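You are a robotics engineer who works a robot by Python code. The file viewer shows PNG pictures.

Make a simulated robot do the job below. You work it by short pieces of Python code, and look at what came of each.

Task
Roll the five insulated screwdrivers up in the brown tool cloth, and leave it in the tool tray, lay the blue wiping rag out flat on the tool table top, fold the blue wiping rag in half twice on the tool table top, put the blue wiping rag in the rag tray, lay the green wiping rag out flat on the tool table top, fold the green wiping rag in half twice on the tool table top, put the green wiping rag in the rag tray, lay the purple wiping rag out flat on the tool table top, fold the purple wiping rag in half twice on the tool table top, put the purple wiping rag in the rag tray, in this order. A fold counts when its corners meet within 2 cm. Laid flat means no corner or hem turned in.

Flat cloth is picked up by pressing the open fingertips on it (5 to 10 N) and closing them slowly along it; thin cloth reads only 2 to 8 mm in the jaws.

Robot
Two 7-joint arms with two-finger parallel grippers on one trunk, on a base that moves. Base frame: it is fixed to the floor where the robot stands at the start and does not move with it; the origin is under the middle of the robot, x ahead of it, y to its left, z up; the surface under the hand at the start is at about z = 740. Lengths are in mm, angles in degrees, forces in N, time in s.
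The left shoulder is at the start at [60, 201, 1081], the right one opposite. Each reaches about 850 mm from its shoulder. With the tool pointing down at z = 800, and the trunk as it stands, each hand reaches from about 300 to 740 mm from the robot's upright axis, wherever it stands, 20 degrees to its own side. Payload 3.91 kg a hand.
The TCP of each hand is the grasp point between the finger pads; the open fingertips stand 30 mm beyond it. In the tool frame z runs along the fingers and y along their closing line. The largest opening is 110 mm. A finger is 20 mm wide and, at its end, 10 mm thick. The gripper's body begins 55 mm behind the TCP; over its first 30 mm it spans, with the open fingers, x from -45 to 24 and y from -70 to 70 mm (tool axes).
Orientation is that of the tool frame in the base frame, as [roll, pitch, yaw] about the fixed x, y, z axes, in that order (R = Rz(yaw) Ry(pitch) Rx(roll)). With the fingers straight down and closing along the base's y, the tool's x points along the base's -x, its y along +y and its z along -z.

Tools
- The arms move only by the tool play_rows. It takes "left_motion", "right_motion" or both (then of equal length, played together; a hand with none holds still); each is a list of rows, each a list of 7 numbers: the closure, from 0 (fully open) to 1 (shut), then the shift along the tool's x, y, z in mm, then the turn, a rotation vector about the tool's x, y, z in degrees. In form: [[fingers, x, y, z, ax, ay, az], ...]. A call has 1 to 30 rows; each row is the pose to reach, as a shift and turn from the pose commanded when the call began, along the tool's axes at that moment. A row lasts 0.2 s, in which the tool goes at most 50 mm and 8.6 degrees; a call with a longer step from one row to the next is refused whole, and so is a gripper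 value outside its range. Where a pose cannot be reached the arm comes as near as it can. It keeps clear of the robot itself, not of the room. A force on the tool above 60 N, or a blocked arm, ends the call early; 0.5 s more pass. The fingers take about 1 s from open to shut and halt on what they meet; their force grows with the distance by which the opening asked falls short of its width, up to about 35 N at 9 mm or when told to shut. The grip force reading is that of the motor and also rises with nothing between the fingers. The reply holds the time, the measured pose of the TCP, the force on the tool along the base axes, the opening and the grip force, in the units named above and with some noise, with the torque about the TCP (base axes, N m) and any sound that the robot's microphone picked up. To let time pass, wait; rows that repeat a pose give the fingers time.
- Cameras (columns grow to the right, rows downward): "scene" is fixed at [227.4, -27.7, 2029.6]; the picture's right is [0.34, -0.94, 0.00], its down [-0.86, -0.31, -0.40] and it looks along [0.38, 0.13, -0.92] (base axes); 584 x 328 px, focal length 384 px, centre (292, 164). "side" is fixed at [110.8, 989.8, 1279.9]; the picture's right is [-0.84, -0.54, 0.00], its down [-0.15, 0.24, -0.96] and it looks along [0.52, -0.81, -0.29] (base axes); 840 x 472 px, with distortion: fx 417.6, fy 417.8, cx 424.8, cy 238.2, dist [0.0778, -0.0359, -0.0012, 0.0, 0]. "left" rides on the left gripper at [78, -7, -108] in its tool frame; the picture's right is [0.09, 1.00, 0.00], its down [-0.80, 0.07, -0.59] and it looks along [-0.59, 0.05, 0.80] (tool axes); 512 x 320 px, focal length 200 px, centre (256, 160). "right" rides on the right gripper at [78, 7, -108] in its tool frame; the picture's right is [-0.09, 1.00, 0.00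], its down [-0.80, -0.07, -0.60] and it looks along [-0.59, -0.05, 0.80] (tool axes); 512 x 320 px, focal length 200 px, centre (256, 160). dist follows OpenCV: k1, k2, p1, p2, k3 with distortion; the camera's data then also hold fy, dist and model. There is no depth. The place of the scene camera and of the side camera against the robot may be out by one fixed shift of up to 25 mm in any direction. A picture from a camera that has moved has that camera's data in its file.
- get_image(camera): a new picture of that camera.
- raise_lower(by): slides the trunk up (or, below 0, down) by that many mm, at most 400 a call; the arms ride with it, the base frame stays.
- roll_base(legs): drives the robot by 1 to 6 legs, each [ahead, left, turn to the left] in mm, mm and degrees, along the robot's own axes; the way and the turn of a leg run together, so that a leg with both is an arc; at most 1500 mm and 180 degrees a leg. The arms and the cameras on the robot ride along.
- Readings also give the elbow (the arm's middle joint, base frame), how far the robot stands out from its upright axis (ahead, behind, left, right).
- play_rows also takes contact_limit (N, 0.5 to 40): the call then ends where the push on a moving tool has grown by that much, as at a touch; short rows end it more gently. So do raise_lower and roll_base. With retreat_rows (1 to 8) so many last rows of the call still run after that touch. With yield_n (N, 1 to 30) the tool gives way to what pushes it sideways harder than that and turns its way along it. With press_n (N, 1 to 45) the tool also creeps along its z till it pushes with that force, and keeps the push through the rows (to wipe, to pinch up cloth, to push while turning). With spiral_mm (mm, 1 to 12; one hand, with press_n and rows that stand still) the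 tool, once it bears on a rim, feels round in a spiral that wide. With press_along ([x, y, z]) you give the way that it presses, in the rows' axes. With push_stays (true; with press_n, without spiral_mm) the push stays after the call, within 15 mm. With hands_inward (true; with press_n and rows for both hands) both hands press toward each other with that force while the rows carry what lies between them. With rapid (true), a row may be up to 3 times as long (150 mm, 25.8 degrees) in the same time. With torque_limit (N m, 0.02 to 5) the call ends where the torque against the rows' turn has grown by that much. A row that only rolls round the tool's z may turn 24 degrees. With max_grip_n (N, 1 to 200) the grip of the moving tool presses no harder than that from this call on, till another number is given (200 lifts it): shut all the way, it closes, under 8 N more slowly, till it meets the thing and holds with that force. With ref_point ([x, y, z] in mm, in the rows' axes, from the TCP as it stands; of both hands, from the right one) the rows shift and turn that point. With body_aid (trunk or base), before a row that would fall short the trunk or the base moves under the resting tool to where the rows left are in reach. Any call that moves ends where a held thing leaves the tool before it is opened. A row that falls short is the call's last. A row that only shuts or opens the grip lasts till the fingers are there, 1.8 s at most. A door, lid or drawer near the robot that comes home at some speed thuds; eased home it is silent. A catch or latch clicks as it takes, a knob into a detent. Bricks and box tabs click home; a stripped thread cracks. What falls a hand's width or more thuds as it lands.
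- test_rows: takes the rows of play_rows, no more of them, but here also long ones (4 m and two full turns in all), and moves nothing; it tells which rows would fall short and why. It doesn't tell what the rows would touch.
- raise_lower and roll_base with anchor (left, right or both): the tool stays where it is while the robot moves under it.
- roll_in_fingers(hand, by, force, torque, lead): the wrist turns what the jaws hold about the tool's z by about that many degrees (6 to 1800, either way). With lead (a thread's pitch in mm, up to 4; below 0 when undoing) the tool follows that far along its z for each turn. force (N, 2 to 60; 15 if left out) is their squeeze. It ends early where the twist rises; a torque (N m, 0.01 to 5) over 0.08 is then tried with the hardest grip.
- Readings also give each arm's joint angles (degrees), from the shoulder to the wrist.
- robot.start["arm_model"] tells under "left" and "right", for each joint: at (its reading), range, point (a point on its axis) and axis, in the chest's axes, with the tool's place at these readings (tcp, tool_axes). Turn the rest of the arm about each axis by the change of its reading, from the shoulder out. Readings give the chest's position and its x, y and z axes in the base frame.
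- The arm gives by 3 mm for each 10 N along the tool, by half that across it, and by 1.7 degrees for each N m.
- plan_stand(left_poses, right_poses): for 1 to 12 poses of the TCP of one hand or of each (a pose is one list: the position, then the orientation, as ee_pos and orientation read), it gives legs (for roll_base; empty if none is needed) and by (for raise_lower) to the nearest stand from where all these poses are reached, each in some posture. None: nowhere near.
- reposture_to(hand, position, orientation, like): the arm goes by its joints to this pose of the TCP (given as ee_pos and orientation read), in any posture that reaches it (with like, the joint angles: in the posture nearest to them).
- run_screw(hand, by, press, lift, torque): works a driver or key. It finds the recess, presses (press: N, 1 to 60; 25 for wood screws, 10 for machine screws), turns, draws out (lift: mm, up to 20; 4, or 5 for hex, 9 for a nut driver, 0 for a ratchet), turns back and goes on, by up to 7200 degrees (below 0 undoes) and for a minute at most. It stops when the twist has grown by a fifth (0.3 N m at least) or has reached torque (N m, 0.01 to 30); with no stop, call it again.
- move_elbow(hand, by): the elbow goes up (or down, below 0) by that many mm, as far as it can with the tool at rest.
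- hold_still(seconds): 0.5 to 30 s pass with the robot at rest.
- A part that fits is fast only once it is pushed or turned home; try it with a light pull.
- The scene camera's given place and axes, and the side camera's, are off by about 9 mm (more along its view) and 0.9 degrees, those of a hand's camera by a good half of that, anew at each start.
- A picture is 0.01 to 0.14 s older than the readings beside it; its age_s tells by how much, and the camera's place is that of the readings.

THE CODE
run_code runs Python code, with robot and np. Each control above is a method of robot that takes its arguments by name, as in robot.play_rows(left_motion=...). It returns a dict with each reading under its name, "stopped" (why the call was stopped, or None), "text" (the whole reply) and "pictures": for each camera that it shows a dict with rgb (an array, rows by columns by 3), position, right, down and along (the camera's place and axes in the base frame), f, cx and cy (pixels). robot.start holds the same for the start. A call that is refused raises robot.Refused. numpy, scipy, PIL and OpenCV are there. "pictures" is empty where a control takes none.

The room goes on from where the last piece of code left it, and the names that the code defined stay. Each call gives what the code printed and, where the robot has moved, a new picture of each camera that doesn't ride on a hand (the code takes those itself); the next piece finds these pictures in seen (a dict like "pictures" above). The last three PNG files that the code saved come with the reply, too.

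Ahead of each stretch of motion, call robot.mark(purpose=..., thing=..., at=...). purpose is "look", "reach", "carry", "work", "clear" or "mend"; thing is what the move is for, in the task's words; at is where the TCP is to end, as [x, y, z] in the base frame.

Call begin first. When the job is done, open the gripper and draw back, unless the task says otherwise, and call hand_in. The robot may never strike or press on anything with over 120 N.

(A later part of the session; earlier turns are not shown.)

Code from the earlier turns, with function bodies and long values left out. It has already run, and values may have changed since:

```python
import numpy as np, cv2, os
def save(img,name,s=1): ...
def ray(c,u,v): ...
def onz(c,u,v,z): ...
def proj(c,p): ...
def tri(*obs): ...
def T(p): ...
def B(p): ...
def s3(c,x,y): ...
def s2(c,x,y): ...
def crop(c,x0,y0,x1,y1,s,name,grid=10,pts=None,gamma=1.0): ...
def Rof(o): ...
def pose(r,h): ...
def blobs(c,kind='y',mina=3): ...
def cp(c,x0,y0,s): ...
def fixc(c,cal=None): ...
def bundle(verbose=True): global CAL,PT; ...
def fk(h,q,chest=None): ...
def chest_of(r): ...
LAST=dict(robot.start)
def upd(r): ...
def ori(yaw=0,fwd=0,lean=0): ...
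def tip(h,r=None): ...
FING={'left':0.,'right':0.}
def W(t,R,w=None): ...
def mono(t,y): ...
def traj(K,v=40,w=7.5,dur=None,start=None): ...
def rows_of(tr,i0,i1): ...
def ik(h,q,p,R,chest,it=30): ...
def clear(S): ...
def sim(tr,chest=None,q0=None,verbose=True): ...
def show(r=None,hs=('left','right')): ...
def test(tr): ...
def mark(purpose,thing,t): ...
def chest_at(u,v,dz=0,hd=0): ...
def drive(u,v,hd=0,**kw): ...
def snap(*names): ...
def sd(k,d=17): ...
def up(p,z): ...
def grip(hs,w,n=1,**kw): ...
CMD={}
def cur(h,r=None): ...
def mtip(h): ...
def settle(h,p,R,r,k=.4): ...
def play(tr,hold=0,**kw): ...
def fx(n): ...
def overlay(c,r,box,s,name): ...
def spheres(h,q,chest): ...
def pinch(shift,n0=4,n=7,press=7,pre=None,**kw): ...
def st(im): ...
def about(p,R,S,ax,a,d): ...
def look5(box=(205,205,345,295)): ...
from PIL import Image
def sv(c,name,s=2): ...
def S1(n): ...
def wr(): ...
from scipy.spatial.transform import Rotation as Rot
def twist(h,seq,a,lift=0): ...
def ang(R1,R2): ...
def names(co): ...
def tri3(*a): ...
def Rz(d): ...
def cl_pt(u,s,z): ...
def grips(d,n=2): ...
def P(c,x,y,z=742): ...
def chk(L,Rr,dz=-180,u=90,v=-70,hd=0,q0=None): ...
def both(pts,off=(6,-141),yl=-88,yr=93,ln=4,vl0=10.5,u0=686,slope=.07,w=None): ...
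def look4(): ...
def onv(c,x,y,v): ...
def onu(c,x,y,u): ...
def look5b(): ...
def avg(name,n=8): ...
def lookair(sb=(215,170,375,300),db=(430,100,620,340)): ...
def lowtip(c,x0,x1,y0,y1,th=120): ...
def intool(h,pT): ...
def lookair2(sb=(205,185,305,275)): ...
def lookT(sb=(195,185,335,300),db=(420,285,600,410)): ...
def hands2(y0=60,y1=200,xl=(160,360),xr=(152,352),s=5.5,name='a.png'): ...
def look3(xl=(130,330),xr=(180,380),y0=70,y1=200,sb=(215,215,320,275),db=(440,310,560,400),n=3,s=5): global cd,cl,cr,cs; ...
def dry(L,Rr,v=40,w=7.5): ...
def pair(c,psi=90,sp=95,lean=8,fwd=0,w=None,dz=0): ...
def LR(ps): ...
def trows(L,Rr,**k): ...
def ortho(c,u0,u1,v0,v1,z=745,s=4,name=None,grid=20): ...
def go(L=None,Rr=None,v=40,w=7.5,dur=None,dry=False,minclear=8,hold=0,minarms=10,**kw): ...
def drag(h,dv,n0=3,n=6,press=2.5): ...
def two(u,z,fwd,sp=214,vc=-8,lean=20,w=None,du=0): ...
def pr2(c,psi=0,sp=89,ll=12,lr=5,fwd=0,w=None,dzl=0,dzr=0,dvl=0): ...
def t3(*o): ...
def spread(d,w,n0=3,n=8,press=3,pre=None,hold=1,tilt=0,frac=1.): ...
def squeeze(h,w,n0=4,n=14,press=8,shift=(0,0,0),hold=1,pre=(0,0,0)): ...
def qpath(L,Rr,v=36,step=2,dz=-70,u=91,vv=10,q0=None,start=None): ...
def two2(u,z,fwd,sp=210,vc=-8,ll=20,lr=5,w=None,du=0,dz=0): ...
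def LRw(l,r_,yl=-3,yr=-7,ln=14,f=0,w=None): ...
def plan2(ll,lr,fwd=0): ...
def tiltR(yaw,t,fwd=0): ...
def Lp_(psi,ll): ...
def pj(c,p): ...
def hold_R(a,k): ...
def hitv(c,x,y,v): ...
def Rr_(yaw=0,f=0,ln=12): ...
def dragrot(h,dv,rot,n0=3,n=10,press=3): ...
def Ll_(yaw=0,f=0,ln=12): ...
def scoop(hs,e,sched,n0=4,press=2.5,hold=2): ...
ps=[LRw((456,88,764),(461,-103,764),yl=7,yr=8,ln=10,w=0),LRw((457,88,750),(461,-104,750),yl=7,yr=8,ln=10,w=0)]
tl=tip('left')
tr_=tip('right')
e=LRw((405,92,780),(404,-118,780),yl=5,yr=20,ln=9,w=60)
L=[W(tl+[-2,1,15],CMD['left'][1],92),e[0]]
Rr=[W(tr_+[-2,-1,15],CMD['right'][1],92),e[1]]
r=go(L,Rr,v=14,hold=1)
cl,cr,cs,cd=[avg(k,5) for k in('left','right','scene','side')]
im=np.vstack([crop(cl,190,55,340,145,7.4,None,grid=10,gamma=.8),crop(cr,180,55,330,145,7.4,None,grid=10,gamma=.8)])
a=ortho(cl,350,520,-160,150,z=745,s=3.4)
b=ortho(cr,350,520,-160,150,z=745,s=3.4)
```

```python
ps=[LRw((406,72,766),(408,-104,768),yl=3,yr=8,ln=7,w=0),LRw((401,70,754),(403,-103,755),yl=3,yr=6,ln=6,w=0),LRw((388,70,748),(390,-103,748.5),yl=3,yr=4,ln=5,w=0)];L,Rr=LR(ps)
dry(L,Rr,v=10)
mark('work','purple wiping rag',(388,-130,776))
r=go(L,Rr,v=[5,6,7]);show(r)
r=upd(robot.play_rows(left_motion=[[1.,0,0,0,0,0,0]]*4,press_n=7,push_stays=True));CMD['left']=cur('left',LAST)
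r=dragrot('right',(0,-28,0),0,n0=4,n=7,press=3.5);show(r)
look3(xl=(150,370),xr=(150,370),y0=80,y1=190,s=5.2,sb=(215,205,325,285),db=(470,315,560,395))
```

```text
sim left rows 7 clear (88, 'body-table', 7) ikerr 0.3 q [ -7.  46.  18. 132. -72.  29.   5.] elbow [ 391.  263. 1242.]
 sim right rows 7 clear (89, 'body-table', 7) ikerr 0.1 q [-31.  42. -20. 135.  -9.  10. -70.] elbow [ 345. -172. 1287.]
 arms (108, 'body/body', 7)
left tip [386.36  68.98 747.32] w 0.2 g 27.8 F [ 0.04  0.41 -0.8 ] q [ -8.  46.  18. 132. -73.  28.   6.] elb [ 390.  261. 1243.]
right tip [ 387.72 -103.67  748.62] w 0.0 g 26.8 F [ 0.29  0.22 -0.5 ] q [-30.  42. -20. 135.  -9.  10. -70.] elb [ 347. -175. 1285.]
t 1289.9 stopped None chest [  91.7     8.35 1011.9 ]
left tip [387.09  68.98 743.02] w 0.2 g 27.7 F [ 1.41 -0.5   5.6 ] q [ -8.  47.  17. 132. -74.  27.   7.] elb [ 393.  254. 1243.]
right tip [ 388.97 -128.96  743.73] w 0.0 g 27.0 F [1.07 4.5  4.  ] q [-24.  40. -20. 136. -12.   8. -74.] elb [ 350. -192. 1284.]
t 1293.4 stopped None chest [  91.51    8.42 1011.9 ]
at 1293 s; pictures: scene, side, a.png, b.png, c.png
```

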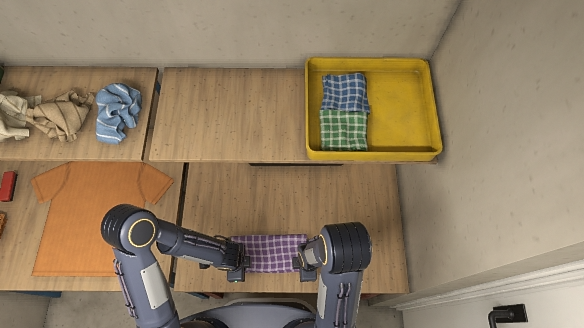

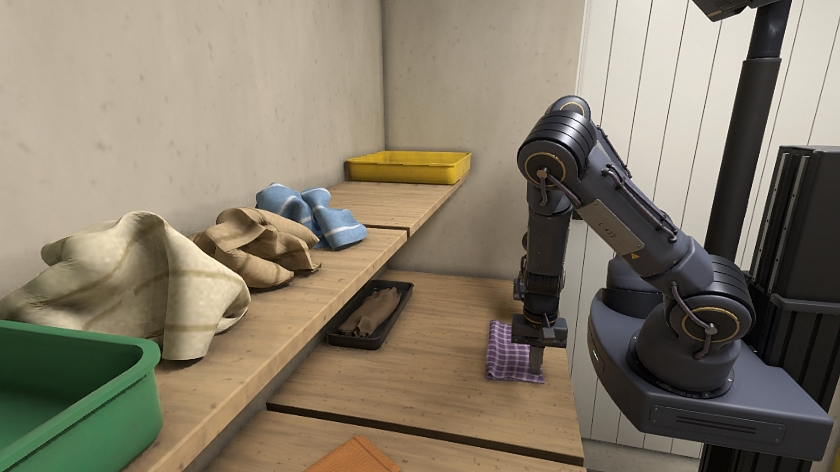

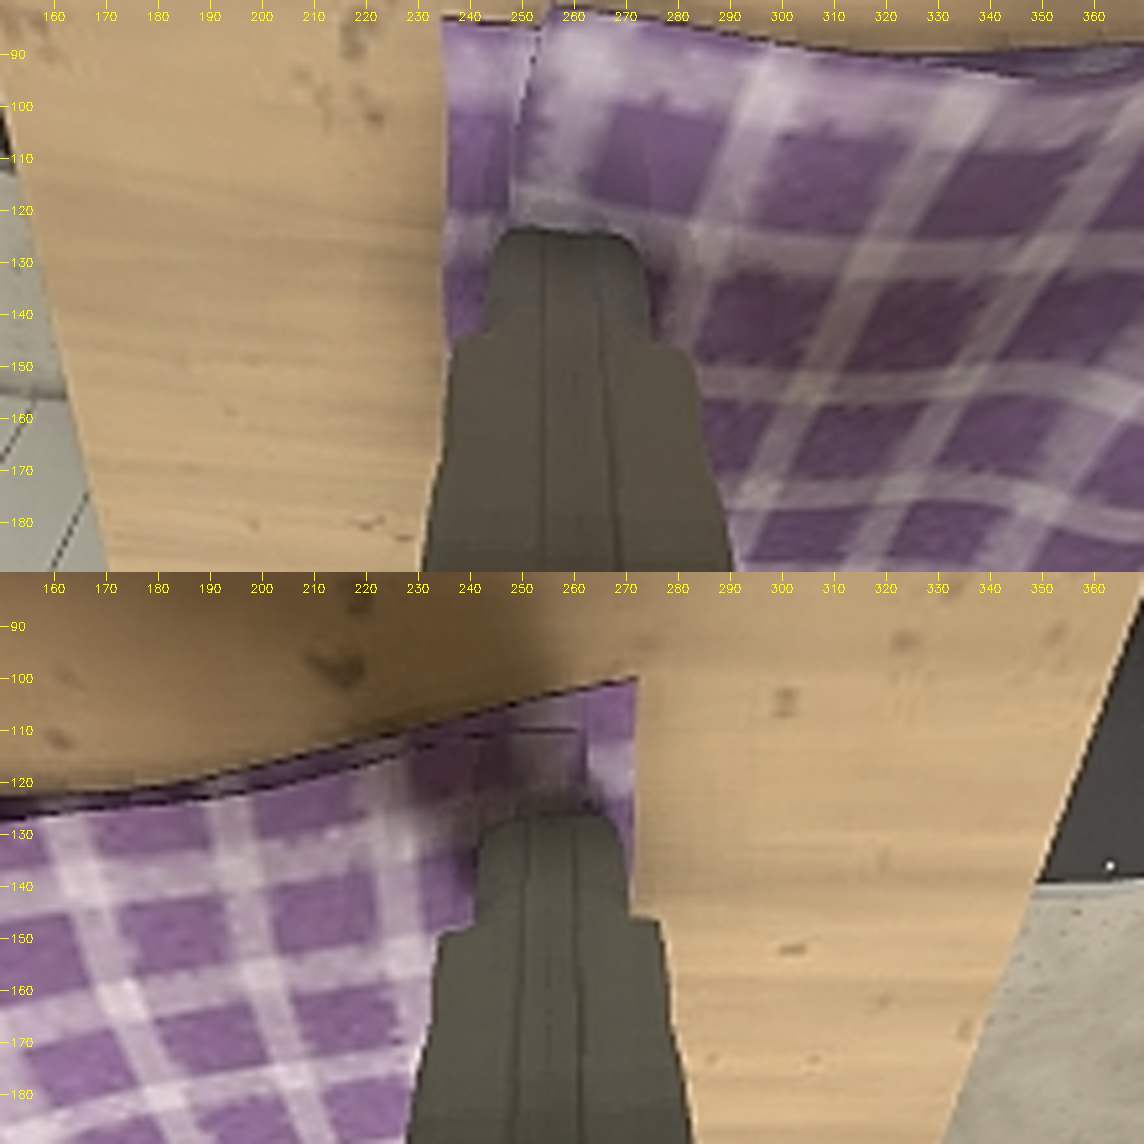

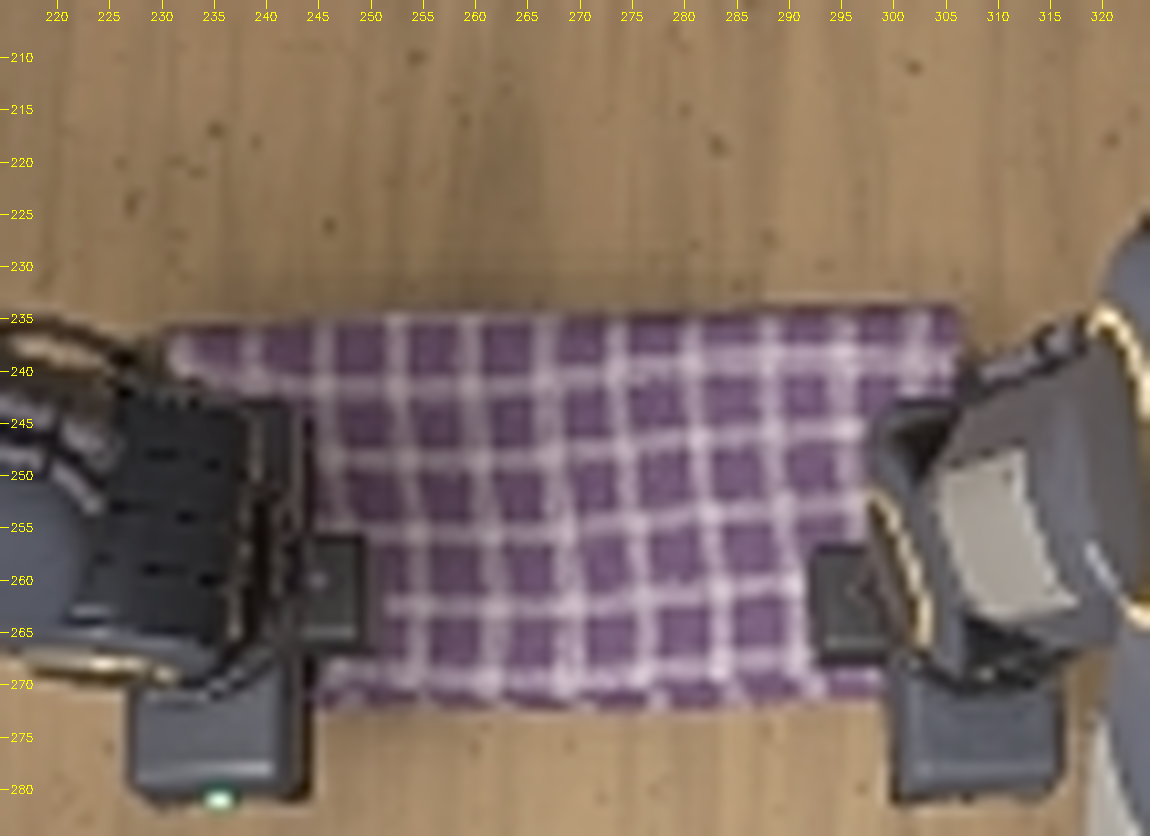

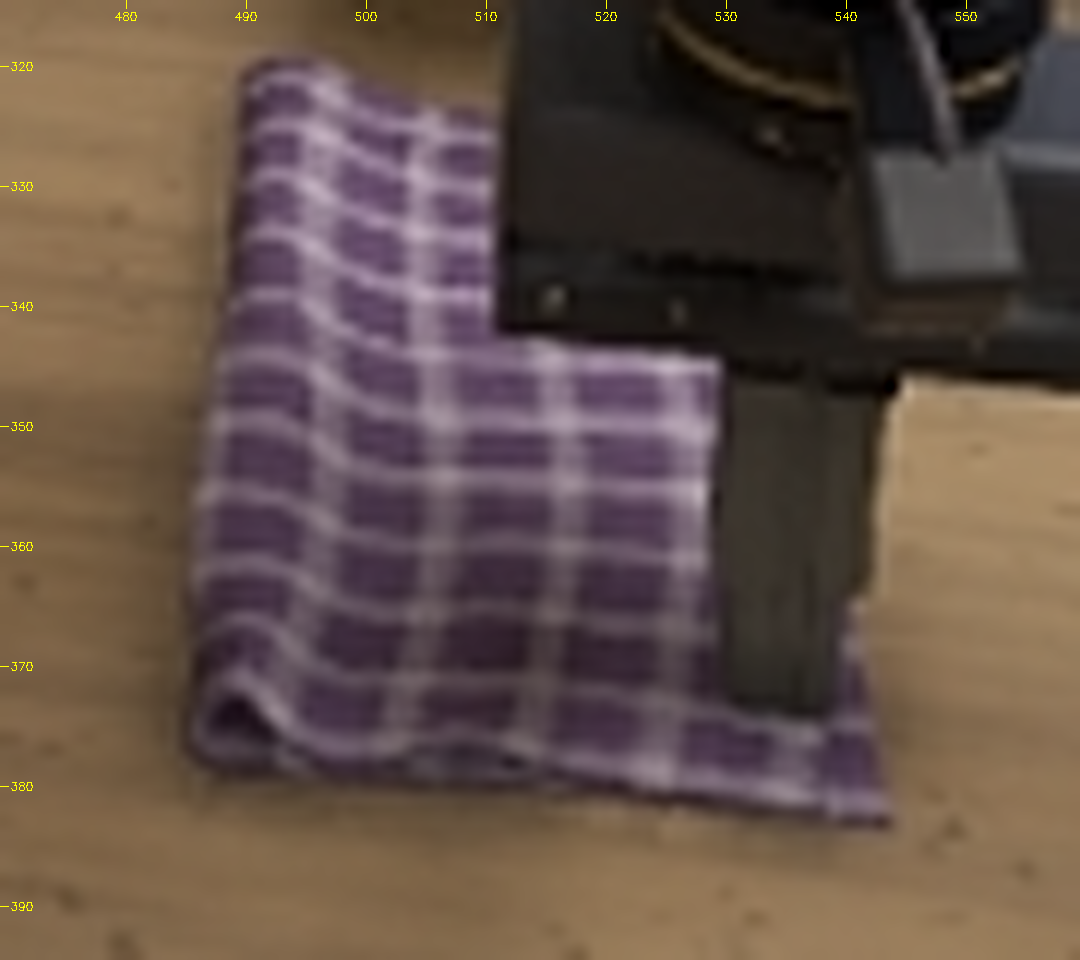

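```python
print('R',P(cr,272,100,742),P(cr,261,110,745),'L',P(cl,235,83,742),P(cl,255,81,748),'crease',P(cs,230.5,236,748),P(cs,306.5,233.7,748))
CMD['right']=cur('right',LAST);CMD['left']=cur('left',LAST)
def plan2(ll,lr,uc=436,sp=80,psi=4):
    tl=tip('left');tr_=tip('right')
    ps=[(W(tl+[0,0,14],CMD['left'][1],5),W(tr_+[0,0,14],CMD['right'][1],5)),
        (W((430,62,790),ori(-115,-3,-4),30),W((392,-128,790),ori(68,2,4),30)),
        (W((474,-10,800),ori(-160,-ll*.7,0),48),W((394,-124,793),ori(22,lr*.7,1),48)),
        pr2((uc,-112,780),psi,sp+5,ll,lr,w=52),pr2((uc,-121,750),psi,sp,ll,lr,w=52)]
    arc=[pr2((uc-du,v,z),psi,sp,ll,lr) for du,v,z in[(1,-94,758),(2,-70,787),(4,-32,810),(5,-4,800),(6,20,783),(7,40,767),(8,50,756)]]
    return ps,arc
for ll,lr in[(14,4),(12,6),(17,2)]:
    ps,arc=plan2(ll,lr);print(ll,lr);dry(*LR(ps),v=26);dry(*LR(ps+arc),v=26);trows(*LR(ps+arc),v=26)
```

```text
R [ 377.4 -160.4  742. ] [ 384.9 -154.7  745. ] L [369.  104.4 742. ] [380.8 109.5 748. ] crease [489.1 117.  748. ] [ 499.6 -140.8  748. ]
14 4
 sim left rows 18 clear (62, 'fore-shelf', 14) ikerr 0.3 q [ -12.   79.   44.   79.  -55.   71. -103.] elbow [ 475.  170. 1093.]
 sim right rows 18 clear (84, 'body-table', 0) ikerr 0.3 q [-43.  45. -33. 137.  28.   6. -15.] elbow [ 325. -120. 1292.]
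 arms (31, 'body/body', 18)
 sim left rows 26 clear (55, 'wrist-shelf', 21) ikerr 0.3 q [  12.   64.   44.  103.  -58.   66. -109.] elbow [ 446.  321. 1131.]
 sim right rows 26 clear (84, 'body-table', 0) ikerr 0.3 q [-75.  60. -35. 120.  39.  24.   9.] elbow [ 228.   16. 1266.]
 arms (31, 'body/body', 17)
every row is in reach
12 6
 sim left rows 18 clear (66, 'fore-shelf', 15) ikerr 0.3 q [ -12.   78.   43.   80.  -56.   69. -101.] elbow [ 474.  169. 1099.]
 sim right rows 18 clear (84, 'body-table', 0) ikerr 0.3 q [-42.  44. -32. 139.  28.   2. -15.] elbow [ 326. -125. 1292.]
 arms (31, 'body/body', 18)
 sim left rows 26 clear (60, 'wrist-shelf', 21) ikerr 0.3 q [  11.   63.   43.  105.  -60.   64. -108.] elbow [ 444.  319. 1137.]
 sim right rows 26 clear (84, 'body-table', 0) ikerr 0.3 q [-76.  60. -36. 121.  40.  22.   8.] elbow [ 220.   18. 1266.]
 arms (31, 'body/body', 17)
every row is in reach
17 2
 sim left rows 18 clear (56, 'fore-shelf', 15) ikerr 0.3 q [ -11.   81.   45.   76.  -53.   73. -105.] elbow [ 477.  171. 1085.]
 sim right rows 18 clear (84, 'body-table', 0) ikerr 0.3 q [-44.  46. -35. 135.  28.  10. -15.] elbow [ 325. -115. 1290.]
 arms (33, 'body/body', 18)
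 sim left rows 26 clear (48, 'wrist-shelf', 21) ikerr 0.3 q [  12.   65.   44.  100.  -56.   68. -112.] elbow [ 449.  322. 1122.]
 sim right rows 26 clear (84, 'body-table', 0) ikerr 0.3 q [-73.  60. -35. 119.  37.  26.  10.] elbow [ 235.   13. 1265.]
 arms (33, 'body/body', 26)
every row is in reach
at 1293 s; pictures: scene, side
```

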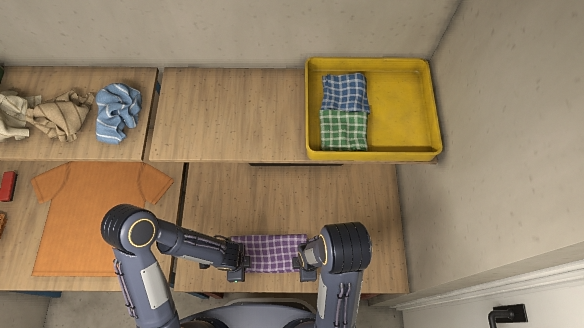

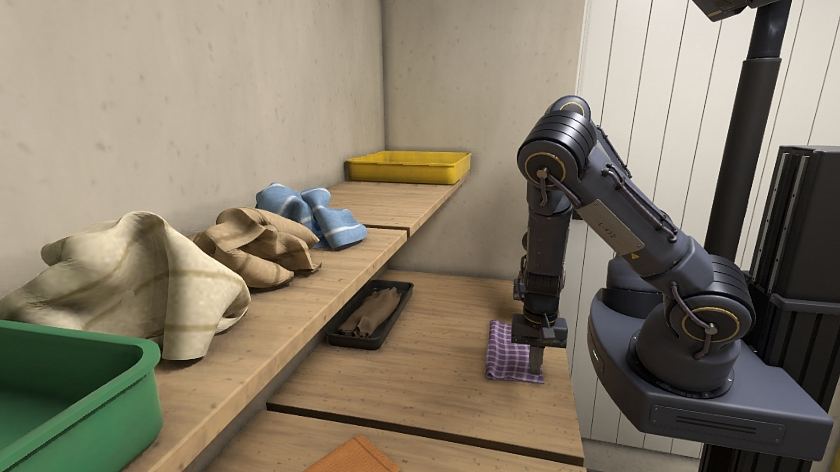

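```python
LLn,LRn=14,4
ps,arc=plan2(LLn,LRn,psi=6)
ps=ps[:3]+[pr2((436,-112,780),6,85,LLn,LRn,w=52),pr2((436,-119,760),6,81,LLn,LRn,w=52)]
L,Rr=LR(ps);dry(L,Rr,v=26)
mark('reach','purple wiping rag',(436,-121,779))
r=go(L,Rr,v=[12,26,28,26,14],hold=3);show(r)
look3(xl=(150,370),xr=(140,360),y0=70,y1=190,s=5.2,sb=(215,205,325,285),db=(470,300,560,395))
```

```text
sim left rows 17 clear (62, 'fore-shelf', 14) ikerr 0.3 q [ -11.   78.   44.   80.  -54.   71. -101.] elbow [ 474.  176. 1100.]
 sim right rows 17 clear (84, 'body-table', 0) ikerr 0.2 q [-46.  43. -36. 137.  27.   9. -15.] elbow [ 312. -120. 1299.]
 arms (32, 'body/body', 17)
left tip [ 476.75 -115.06  757.32] w 51.3 g 0.0 F [-0.46  0.48 -0.7 ] q [ -12.   78.   43.   79.  -53.   70. -101.] elb [ 476.  173. 1102.]
right tip [ 396.87 -126.4   758.77] w 51.9 g 0.1 F [ 0.5  -0.39  0.3 ] q [-45.  44. -35. 137.  24.   8. -13.] elb [ 316. -123. 1297.]
t 1297.8 stopped None chest [  91.86    8.19 1012.2 ]
at 1298 s; pictures: scene, side, a.png, b.png, c.png
```

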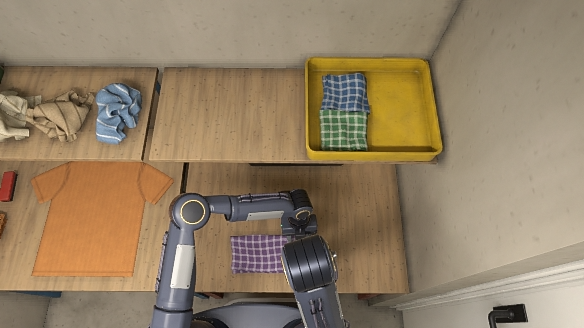

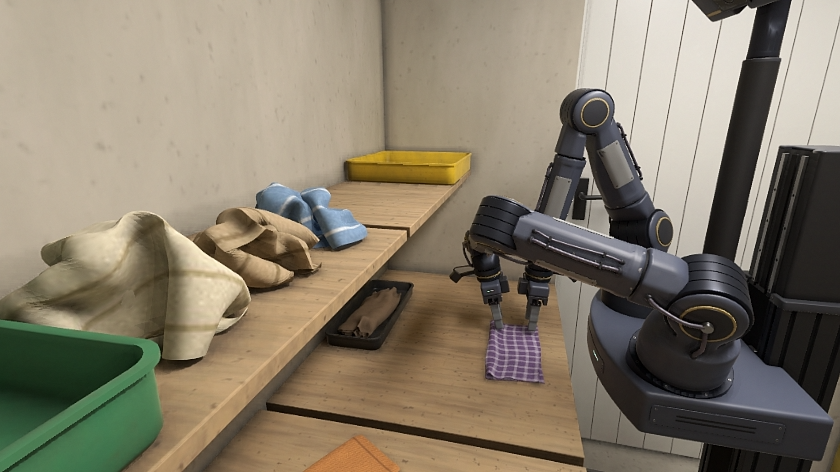

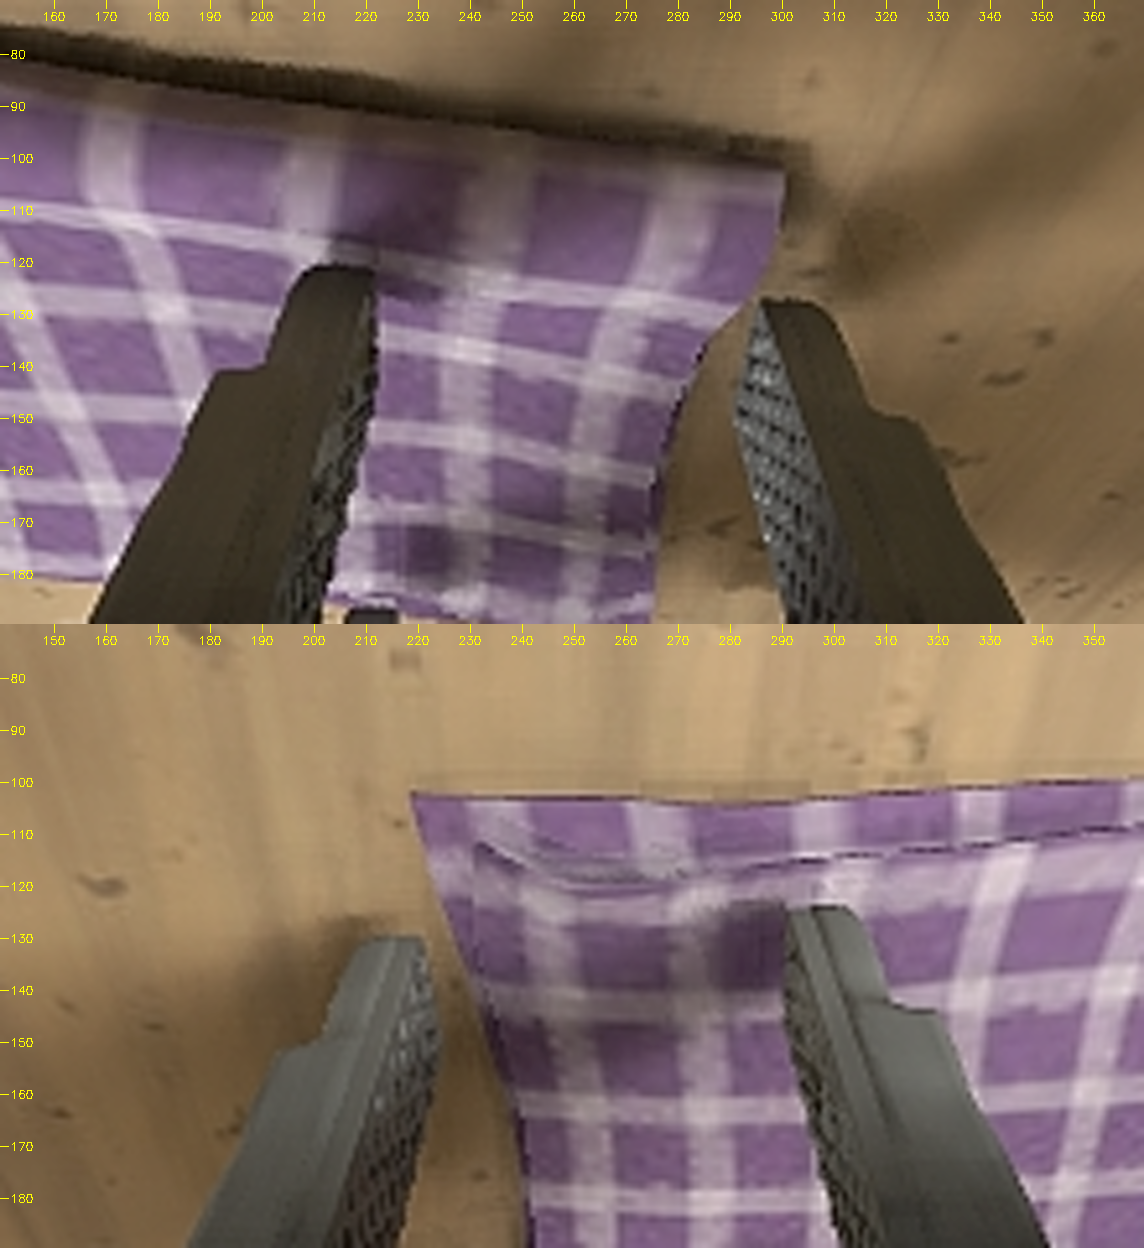

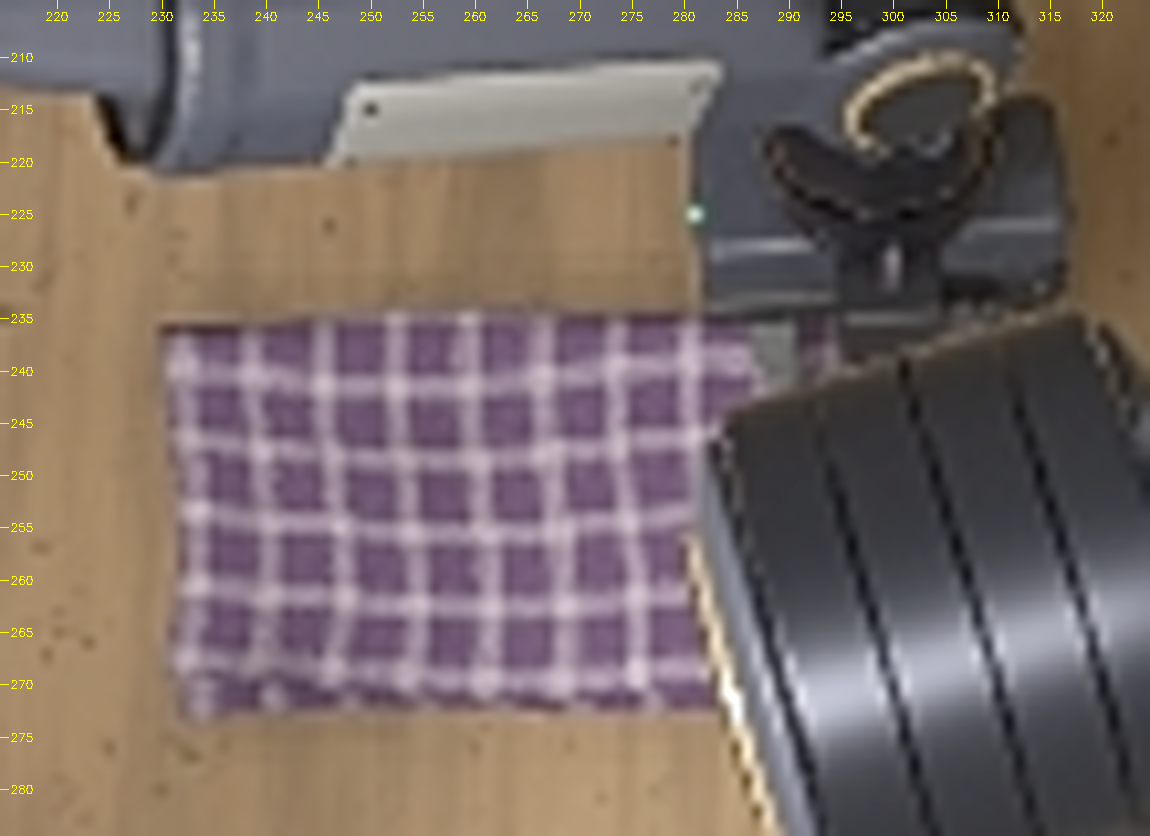

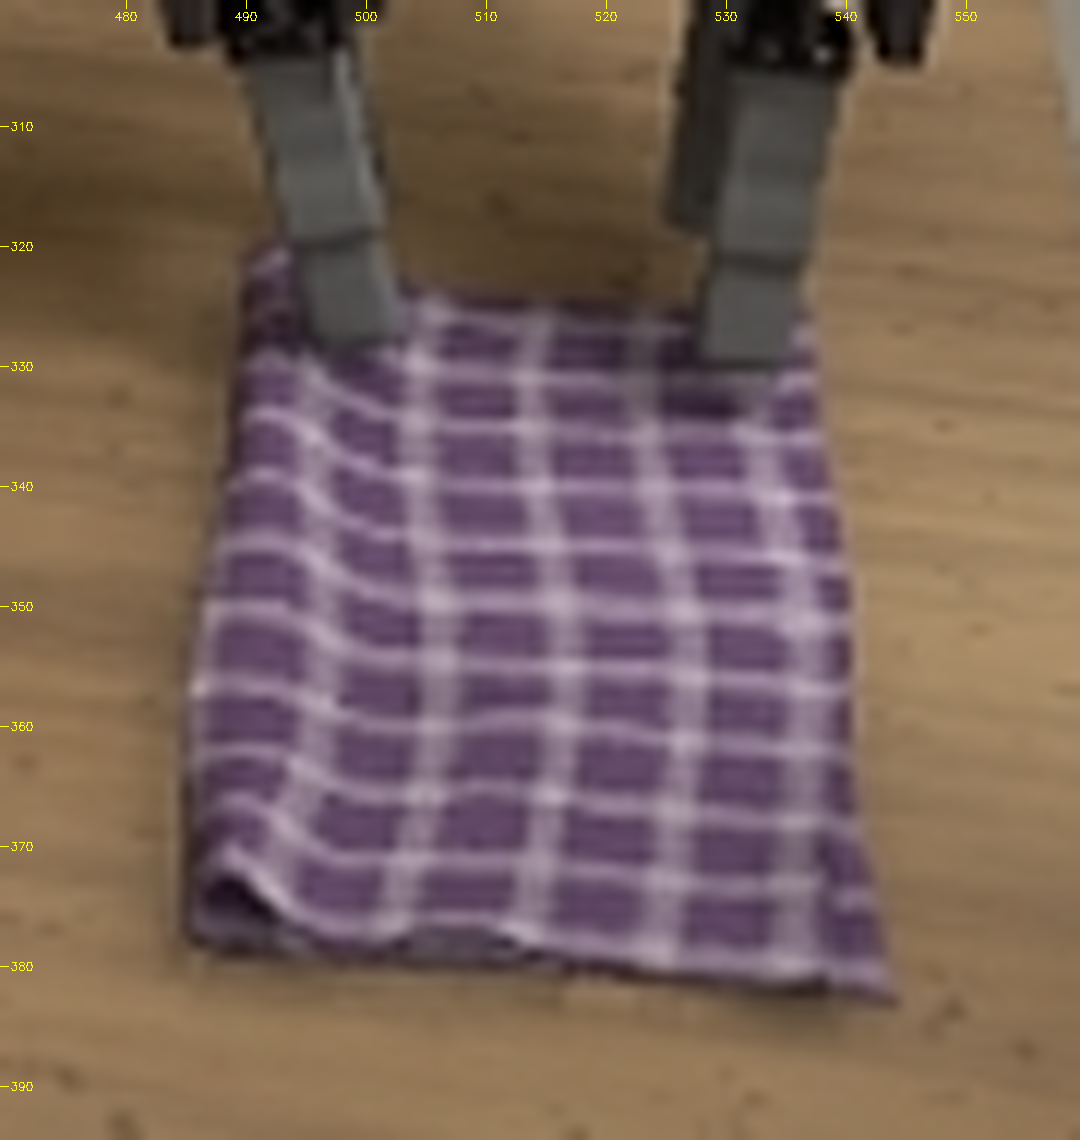

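```python
cr=avg('right',8);cl=avg('left',8)
crop(cr,205,95,285,175,13,'a.png',grid=5,gamma=.7);crop(cl,235,90,315,190,11,'b.png',grid=5,gamma=.6)
print('NR',P(cr,218.5,102,742),'top',P(cr,231,111.5,745))
print('low edge',[P(cr,x,y,742)[:2] for x,y in[(222,115),(226,126),(230,137),(234,150),(238,162)]])
print('top edge',[P(cr,x,y,745)[:2] for x,y in[(231,120),(231,130),(232,140),(235,150)]])
print('far',[P(cl,x,y,z)[:2] for x,y,z in[(300.5,102,748),(298,118,755),(293,128,754),(285,137,748),(278,152,745),(275,165,745)]])
for h in('left','right'):
    p,R=cur(h);t=tip(h);y=R[:,1]*np.sign(R[1,1]);print(h,t-26*y,t+26*y,R[:,2])
print('stat NL',P(cd,544,383,742),'FL',P(cd,538,381,746),'crease',P(cd,485,377,744),P(cs,229.7,236,748))
```

```text
NR [ 373.4 -155.1  742. ] top [ 379.6 -145.7  745. ]
low edge [array([ 384.3, -153.4]), array([ 394.3, -151. ]), array([ 405.1, -148.4]), array([ 419.2, -145.7]), array([ 433.5, -142.7])]
top edge [array([ 386.9, -146.2]), array([ 396.2, -146.7]), array([ 406.1, -146.5]), array([ 416.8, -144.5])]
far [array([ 507. , -141.1]), array([ 498.9, -141.4]), array([ 488.8, -141.4]), array([ 473.6, -140.5]), array([ 451.8, -141. ]), array([ 433.1, -143.2])]
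left [ 479.18 -140.74  758.91] [473.75 -89.02 758.94] [-0.24 -0.02 -0.97]
right [ 398.84 -150.37  759.58] [393.52 -98.64 759.44] [ 0.07  0.   -1.  ]
stat NL [366.8 103.6 742. ] FL [379.3 105.7 746. ] crease [489.5 117.1 744. ] [489.  119.7 748. ]
at 1298 s; pictures: a.png, b.png
```

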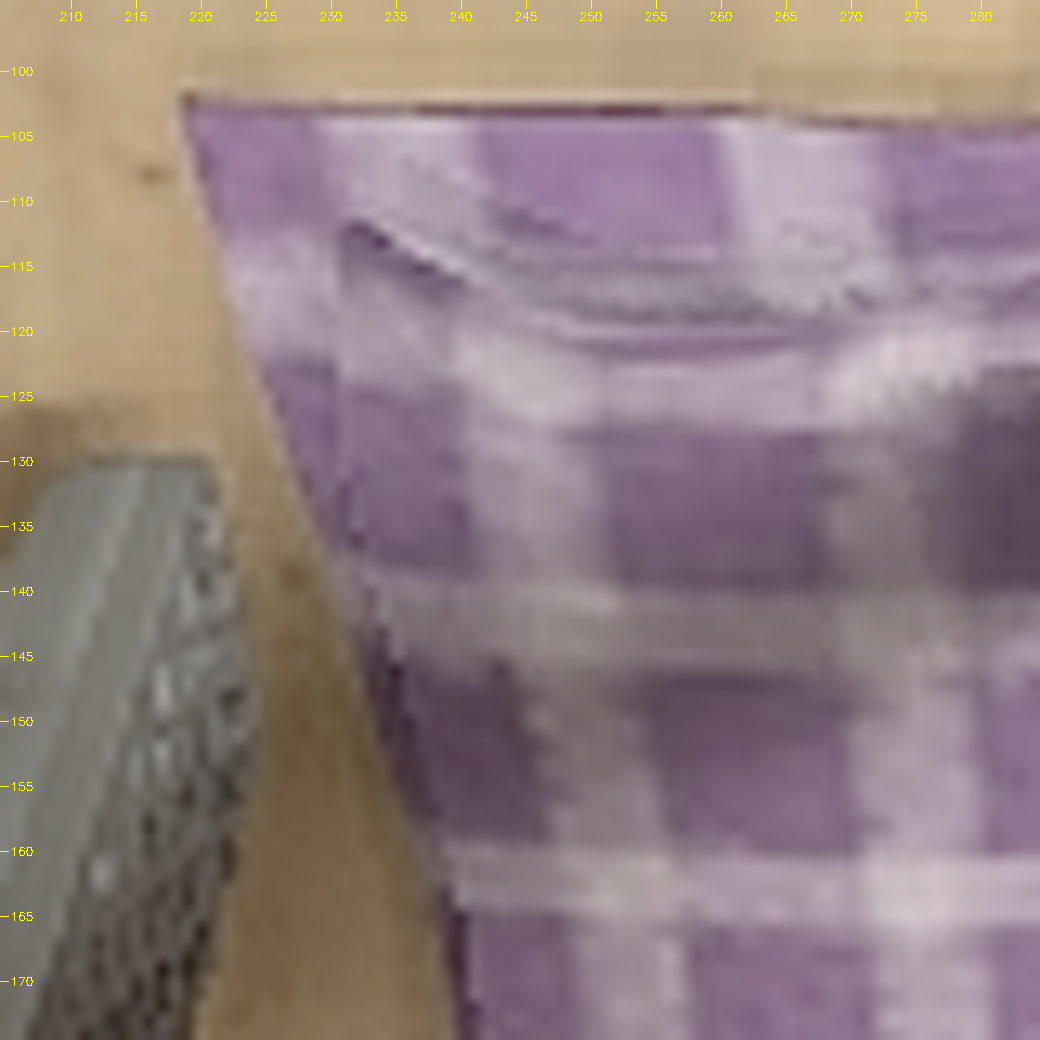

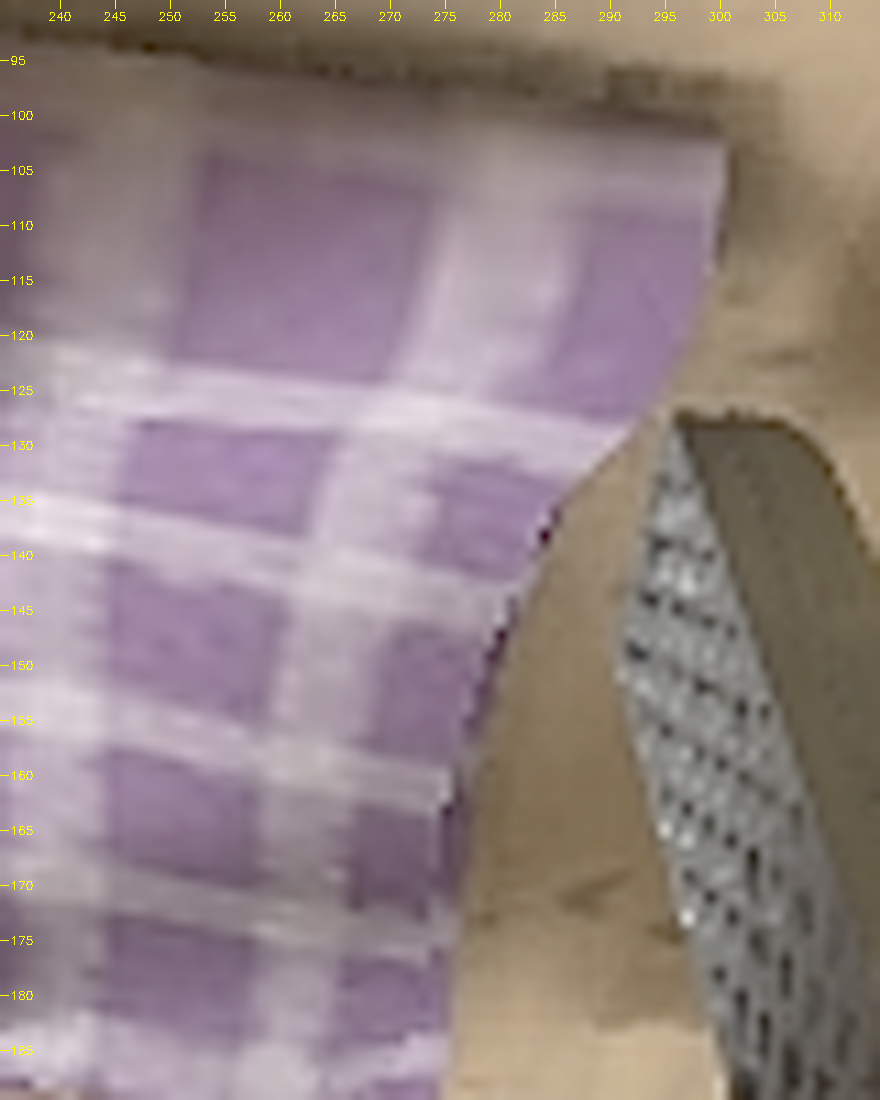

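```python
RL2=pr2((0,0,0),2,80,LLn,LRn)[0][1];RR2=pr2((0,0,0),3,80,LLn,LRn,fwd=-1.5)[1][1]
print(RR2.round(3))
tl=tip('left');tr_=tip('right')
L=[W((477,-107.5,752),RL2,52)];Rr=[W((393,-120.7,749),RR2,52)]
dry(L,Rr,v=6)
r=go(L,Rr,v=5,hold=2);show(r)
for h in('left','right'):
    p,R=cur(h);t=tip(h);y=R[:,1]*np.sign(R[1,1]);print(h,t-26*y,t+26*y)
cr=avg('right',5);cl=avg('left',5)
crop(cr,195,95,305,175,10,'a.png',grid=5,gamma=.7);crop(cl,205,90,325,180,9,'b.png',grid=5,gamma=.6)
```

```text
[[-1.   -0.05  0.07]
 [-0.05  1.    0.03]
 [-0.07  0.03 -1.  ]]
 sim left rows 3 clear (68, 'upper-shelf', 3) ikerr 0.0 q [ -11.   78.   43.   80.  -54.   71. -105.] elbow [ 475.  177. 1099.]
 sim right rows 3 clear (88, 'body-table', 3) ikerr 0.2 q [-41.  44. -31. 138.  26.   5. -12.] elbow [ 330. -132. 1292.]
 arms (32, 'body/body', 0)
left tip [ 477.67 -107.53  750.4 ] w 51.3 g 0.1 F [ 0.61  0.21 -0.2 ] q [ -11.   79.   44.   80.  -56.   71. -105.] elb [ 474.  177. 1092.]
right tip [ 391.87 -122.34  749.18] w 51.9 g 0.0 F [-0.05 -0.73  0.6 ] q [-39.  44. -30. 138.  26.   4. -13.] elb [ 333. -131. 1290.]
t 1299.4 stopped None chest [  91.86    8.19 1012.3 ]
left [ 478.16 -133.49  751.34] [476.38 -81.53 751.38]
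right [ 393.91 -147.31  748.41] [391.18 -95.4  749.73]
at 1299 s; pictures: scene, side, a.png, b.png
```

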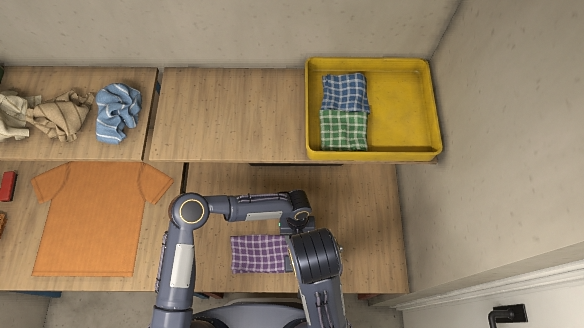

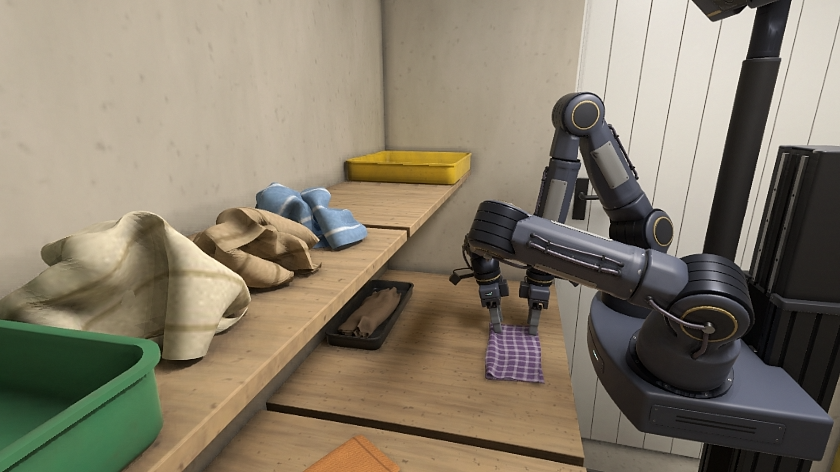

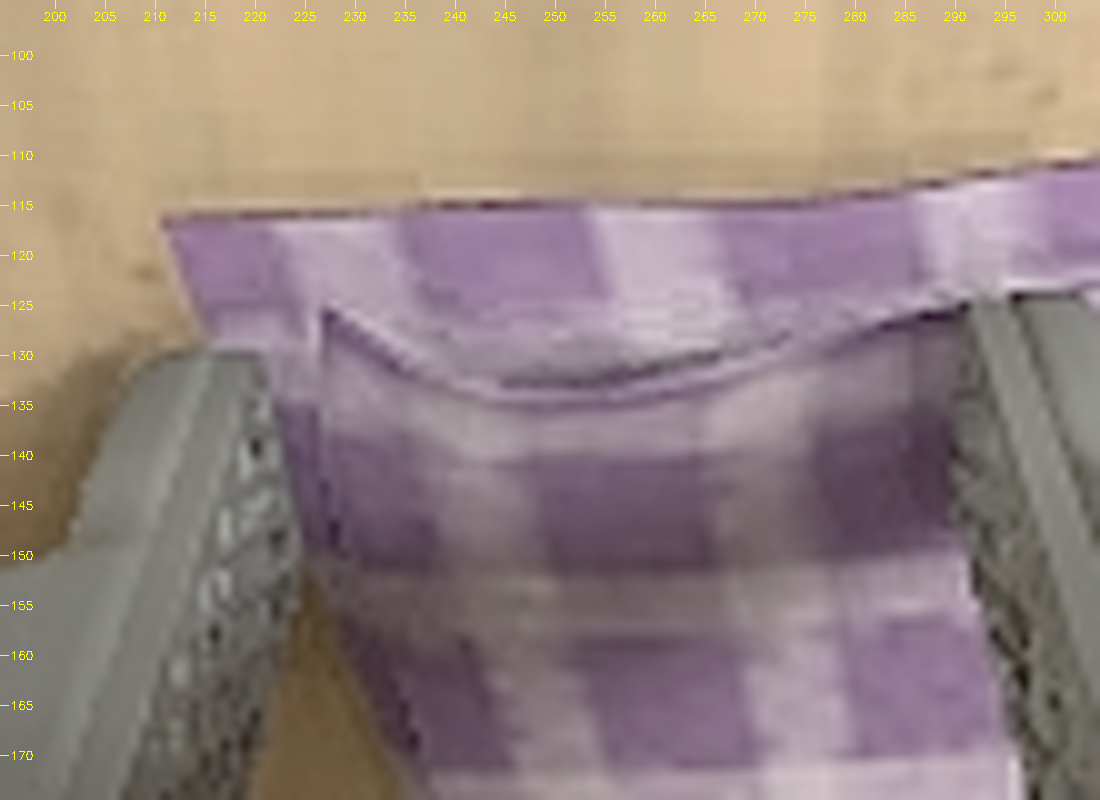

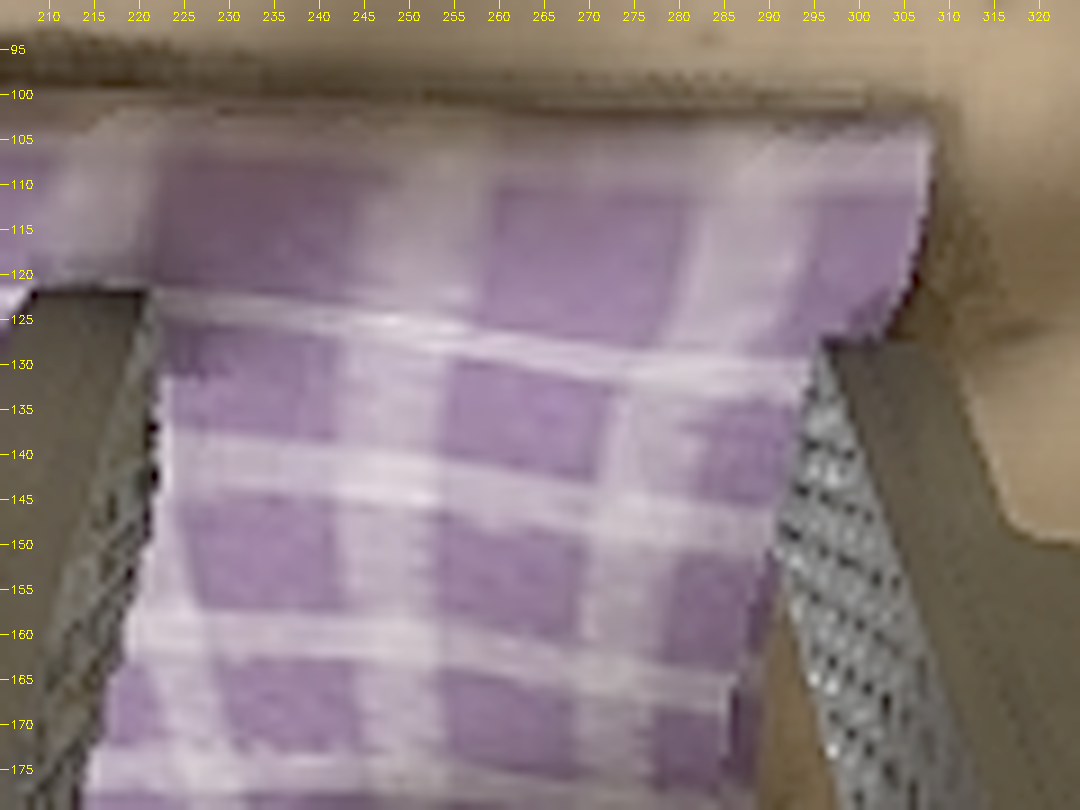

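```python
def pinchrows(h,e,total,tilts,n0=5,n=13,pre=0.,hold=2):
    p,R=cur(h);t=p+30*R[:,2];f0=FING[h];e=np.array(e,float);rows=[]
    for k in [0]*n0+list(range(1,n+1))+[n]*hold:
        s=k/n;w=110*(1-f0)*(1-s);ti=tilts(w)
        Q=Rot.from_rotvec(np.cross(e,[0,0,1.])*np.radians(ti)).as_matrix();R2=Q@R
        p2=t+e*(pre+total*s)-30*R2[:,2]
        rows.append([float(f0+(1-f0)*s),*[float(x) for x in R.T@(p2-p)],*[float(x) for x in np.degrees(Rot.from_matrix(R.T@R2).as_rotvec())]])
    return rows
ev=Rz(2.5)@np.array([0,1.,0])
a={'left_motion':pinchrows('left',ev,21,lambda w:0,pre=2.),'right_motion':pinchrows('right',ev,21,lambda w:min(5,np.degrees(np.arcsin(1.5/(w+6))))-1.48,pre=.8)}
p,R=cur('right');rw=a['right_motion'][-1];R2=R@Rot.from_rotvec(np.radians(rw[4:])).as_matrix();print(p+R@rw[1:4]+30*R2[:,2],R2[:,1])
mark('work','purple wiping rag',(434,-92,774))
r=upd(robot.play_rows(press_n=8,**a))
for h in('left','right'): FING[h]=1.;CMD[h]=cur(h,r)
show(r)
look3(xl=(160,360),xr=(160,360),y0=85,y1=190,s=5.6,sb=(215,205,325,285),db=(470,300,560,395))
```

```text
[391.6  -99.58 749.07] [-0.05  0.99  0.09]
left tip [474.41 -87.87 743.48] w 4.8 g 9.4 F [-2.18 -1.35  6.7 ] q [  -8.   77.   43.   84.  -56.   69. -104.] elb [ 474.  198. 1101.]
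right tip [ 391.77 -100.92  742.77] w 10.6 g 33.0 F [ 1.04 -1.86  6.6 ] q [-36.  44. -24. 137.  27.   2. -12.] elb [ 344. -143. 1287.]
t 1303.7 stopped None chest [  90.91    9.7  1011.  ]
at 1304 s; pictures: scene, side, a.png, b.png, c.png
```

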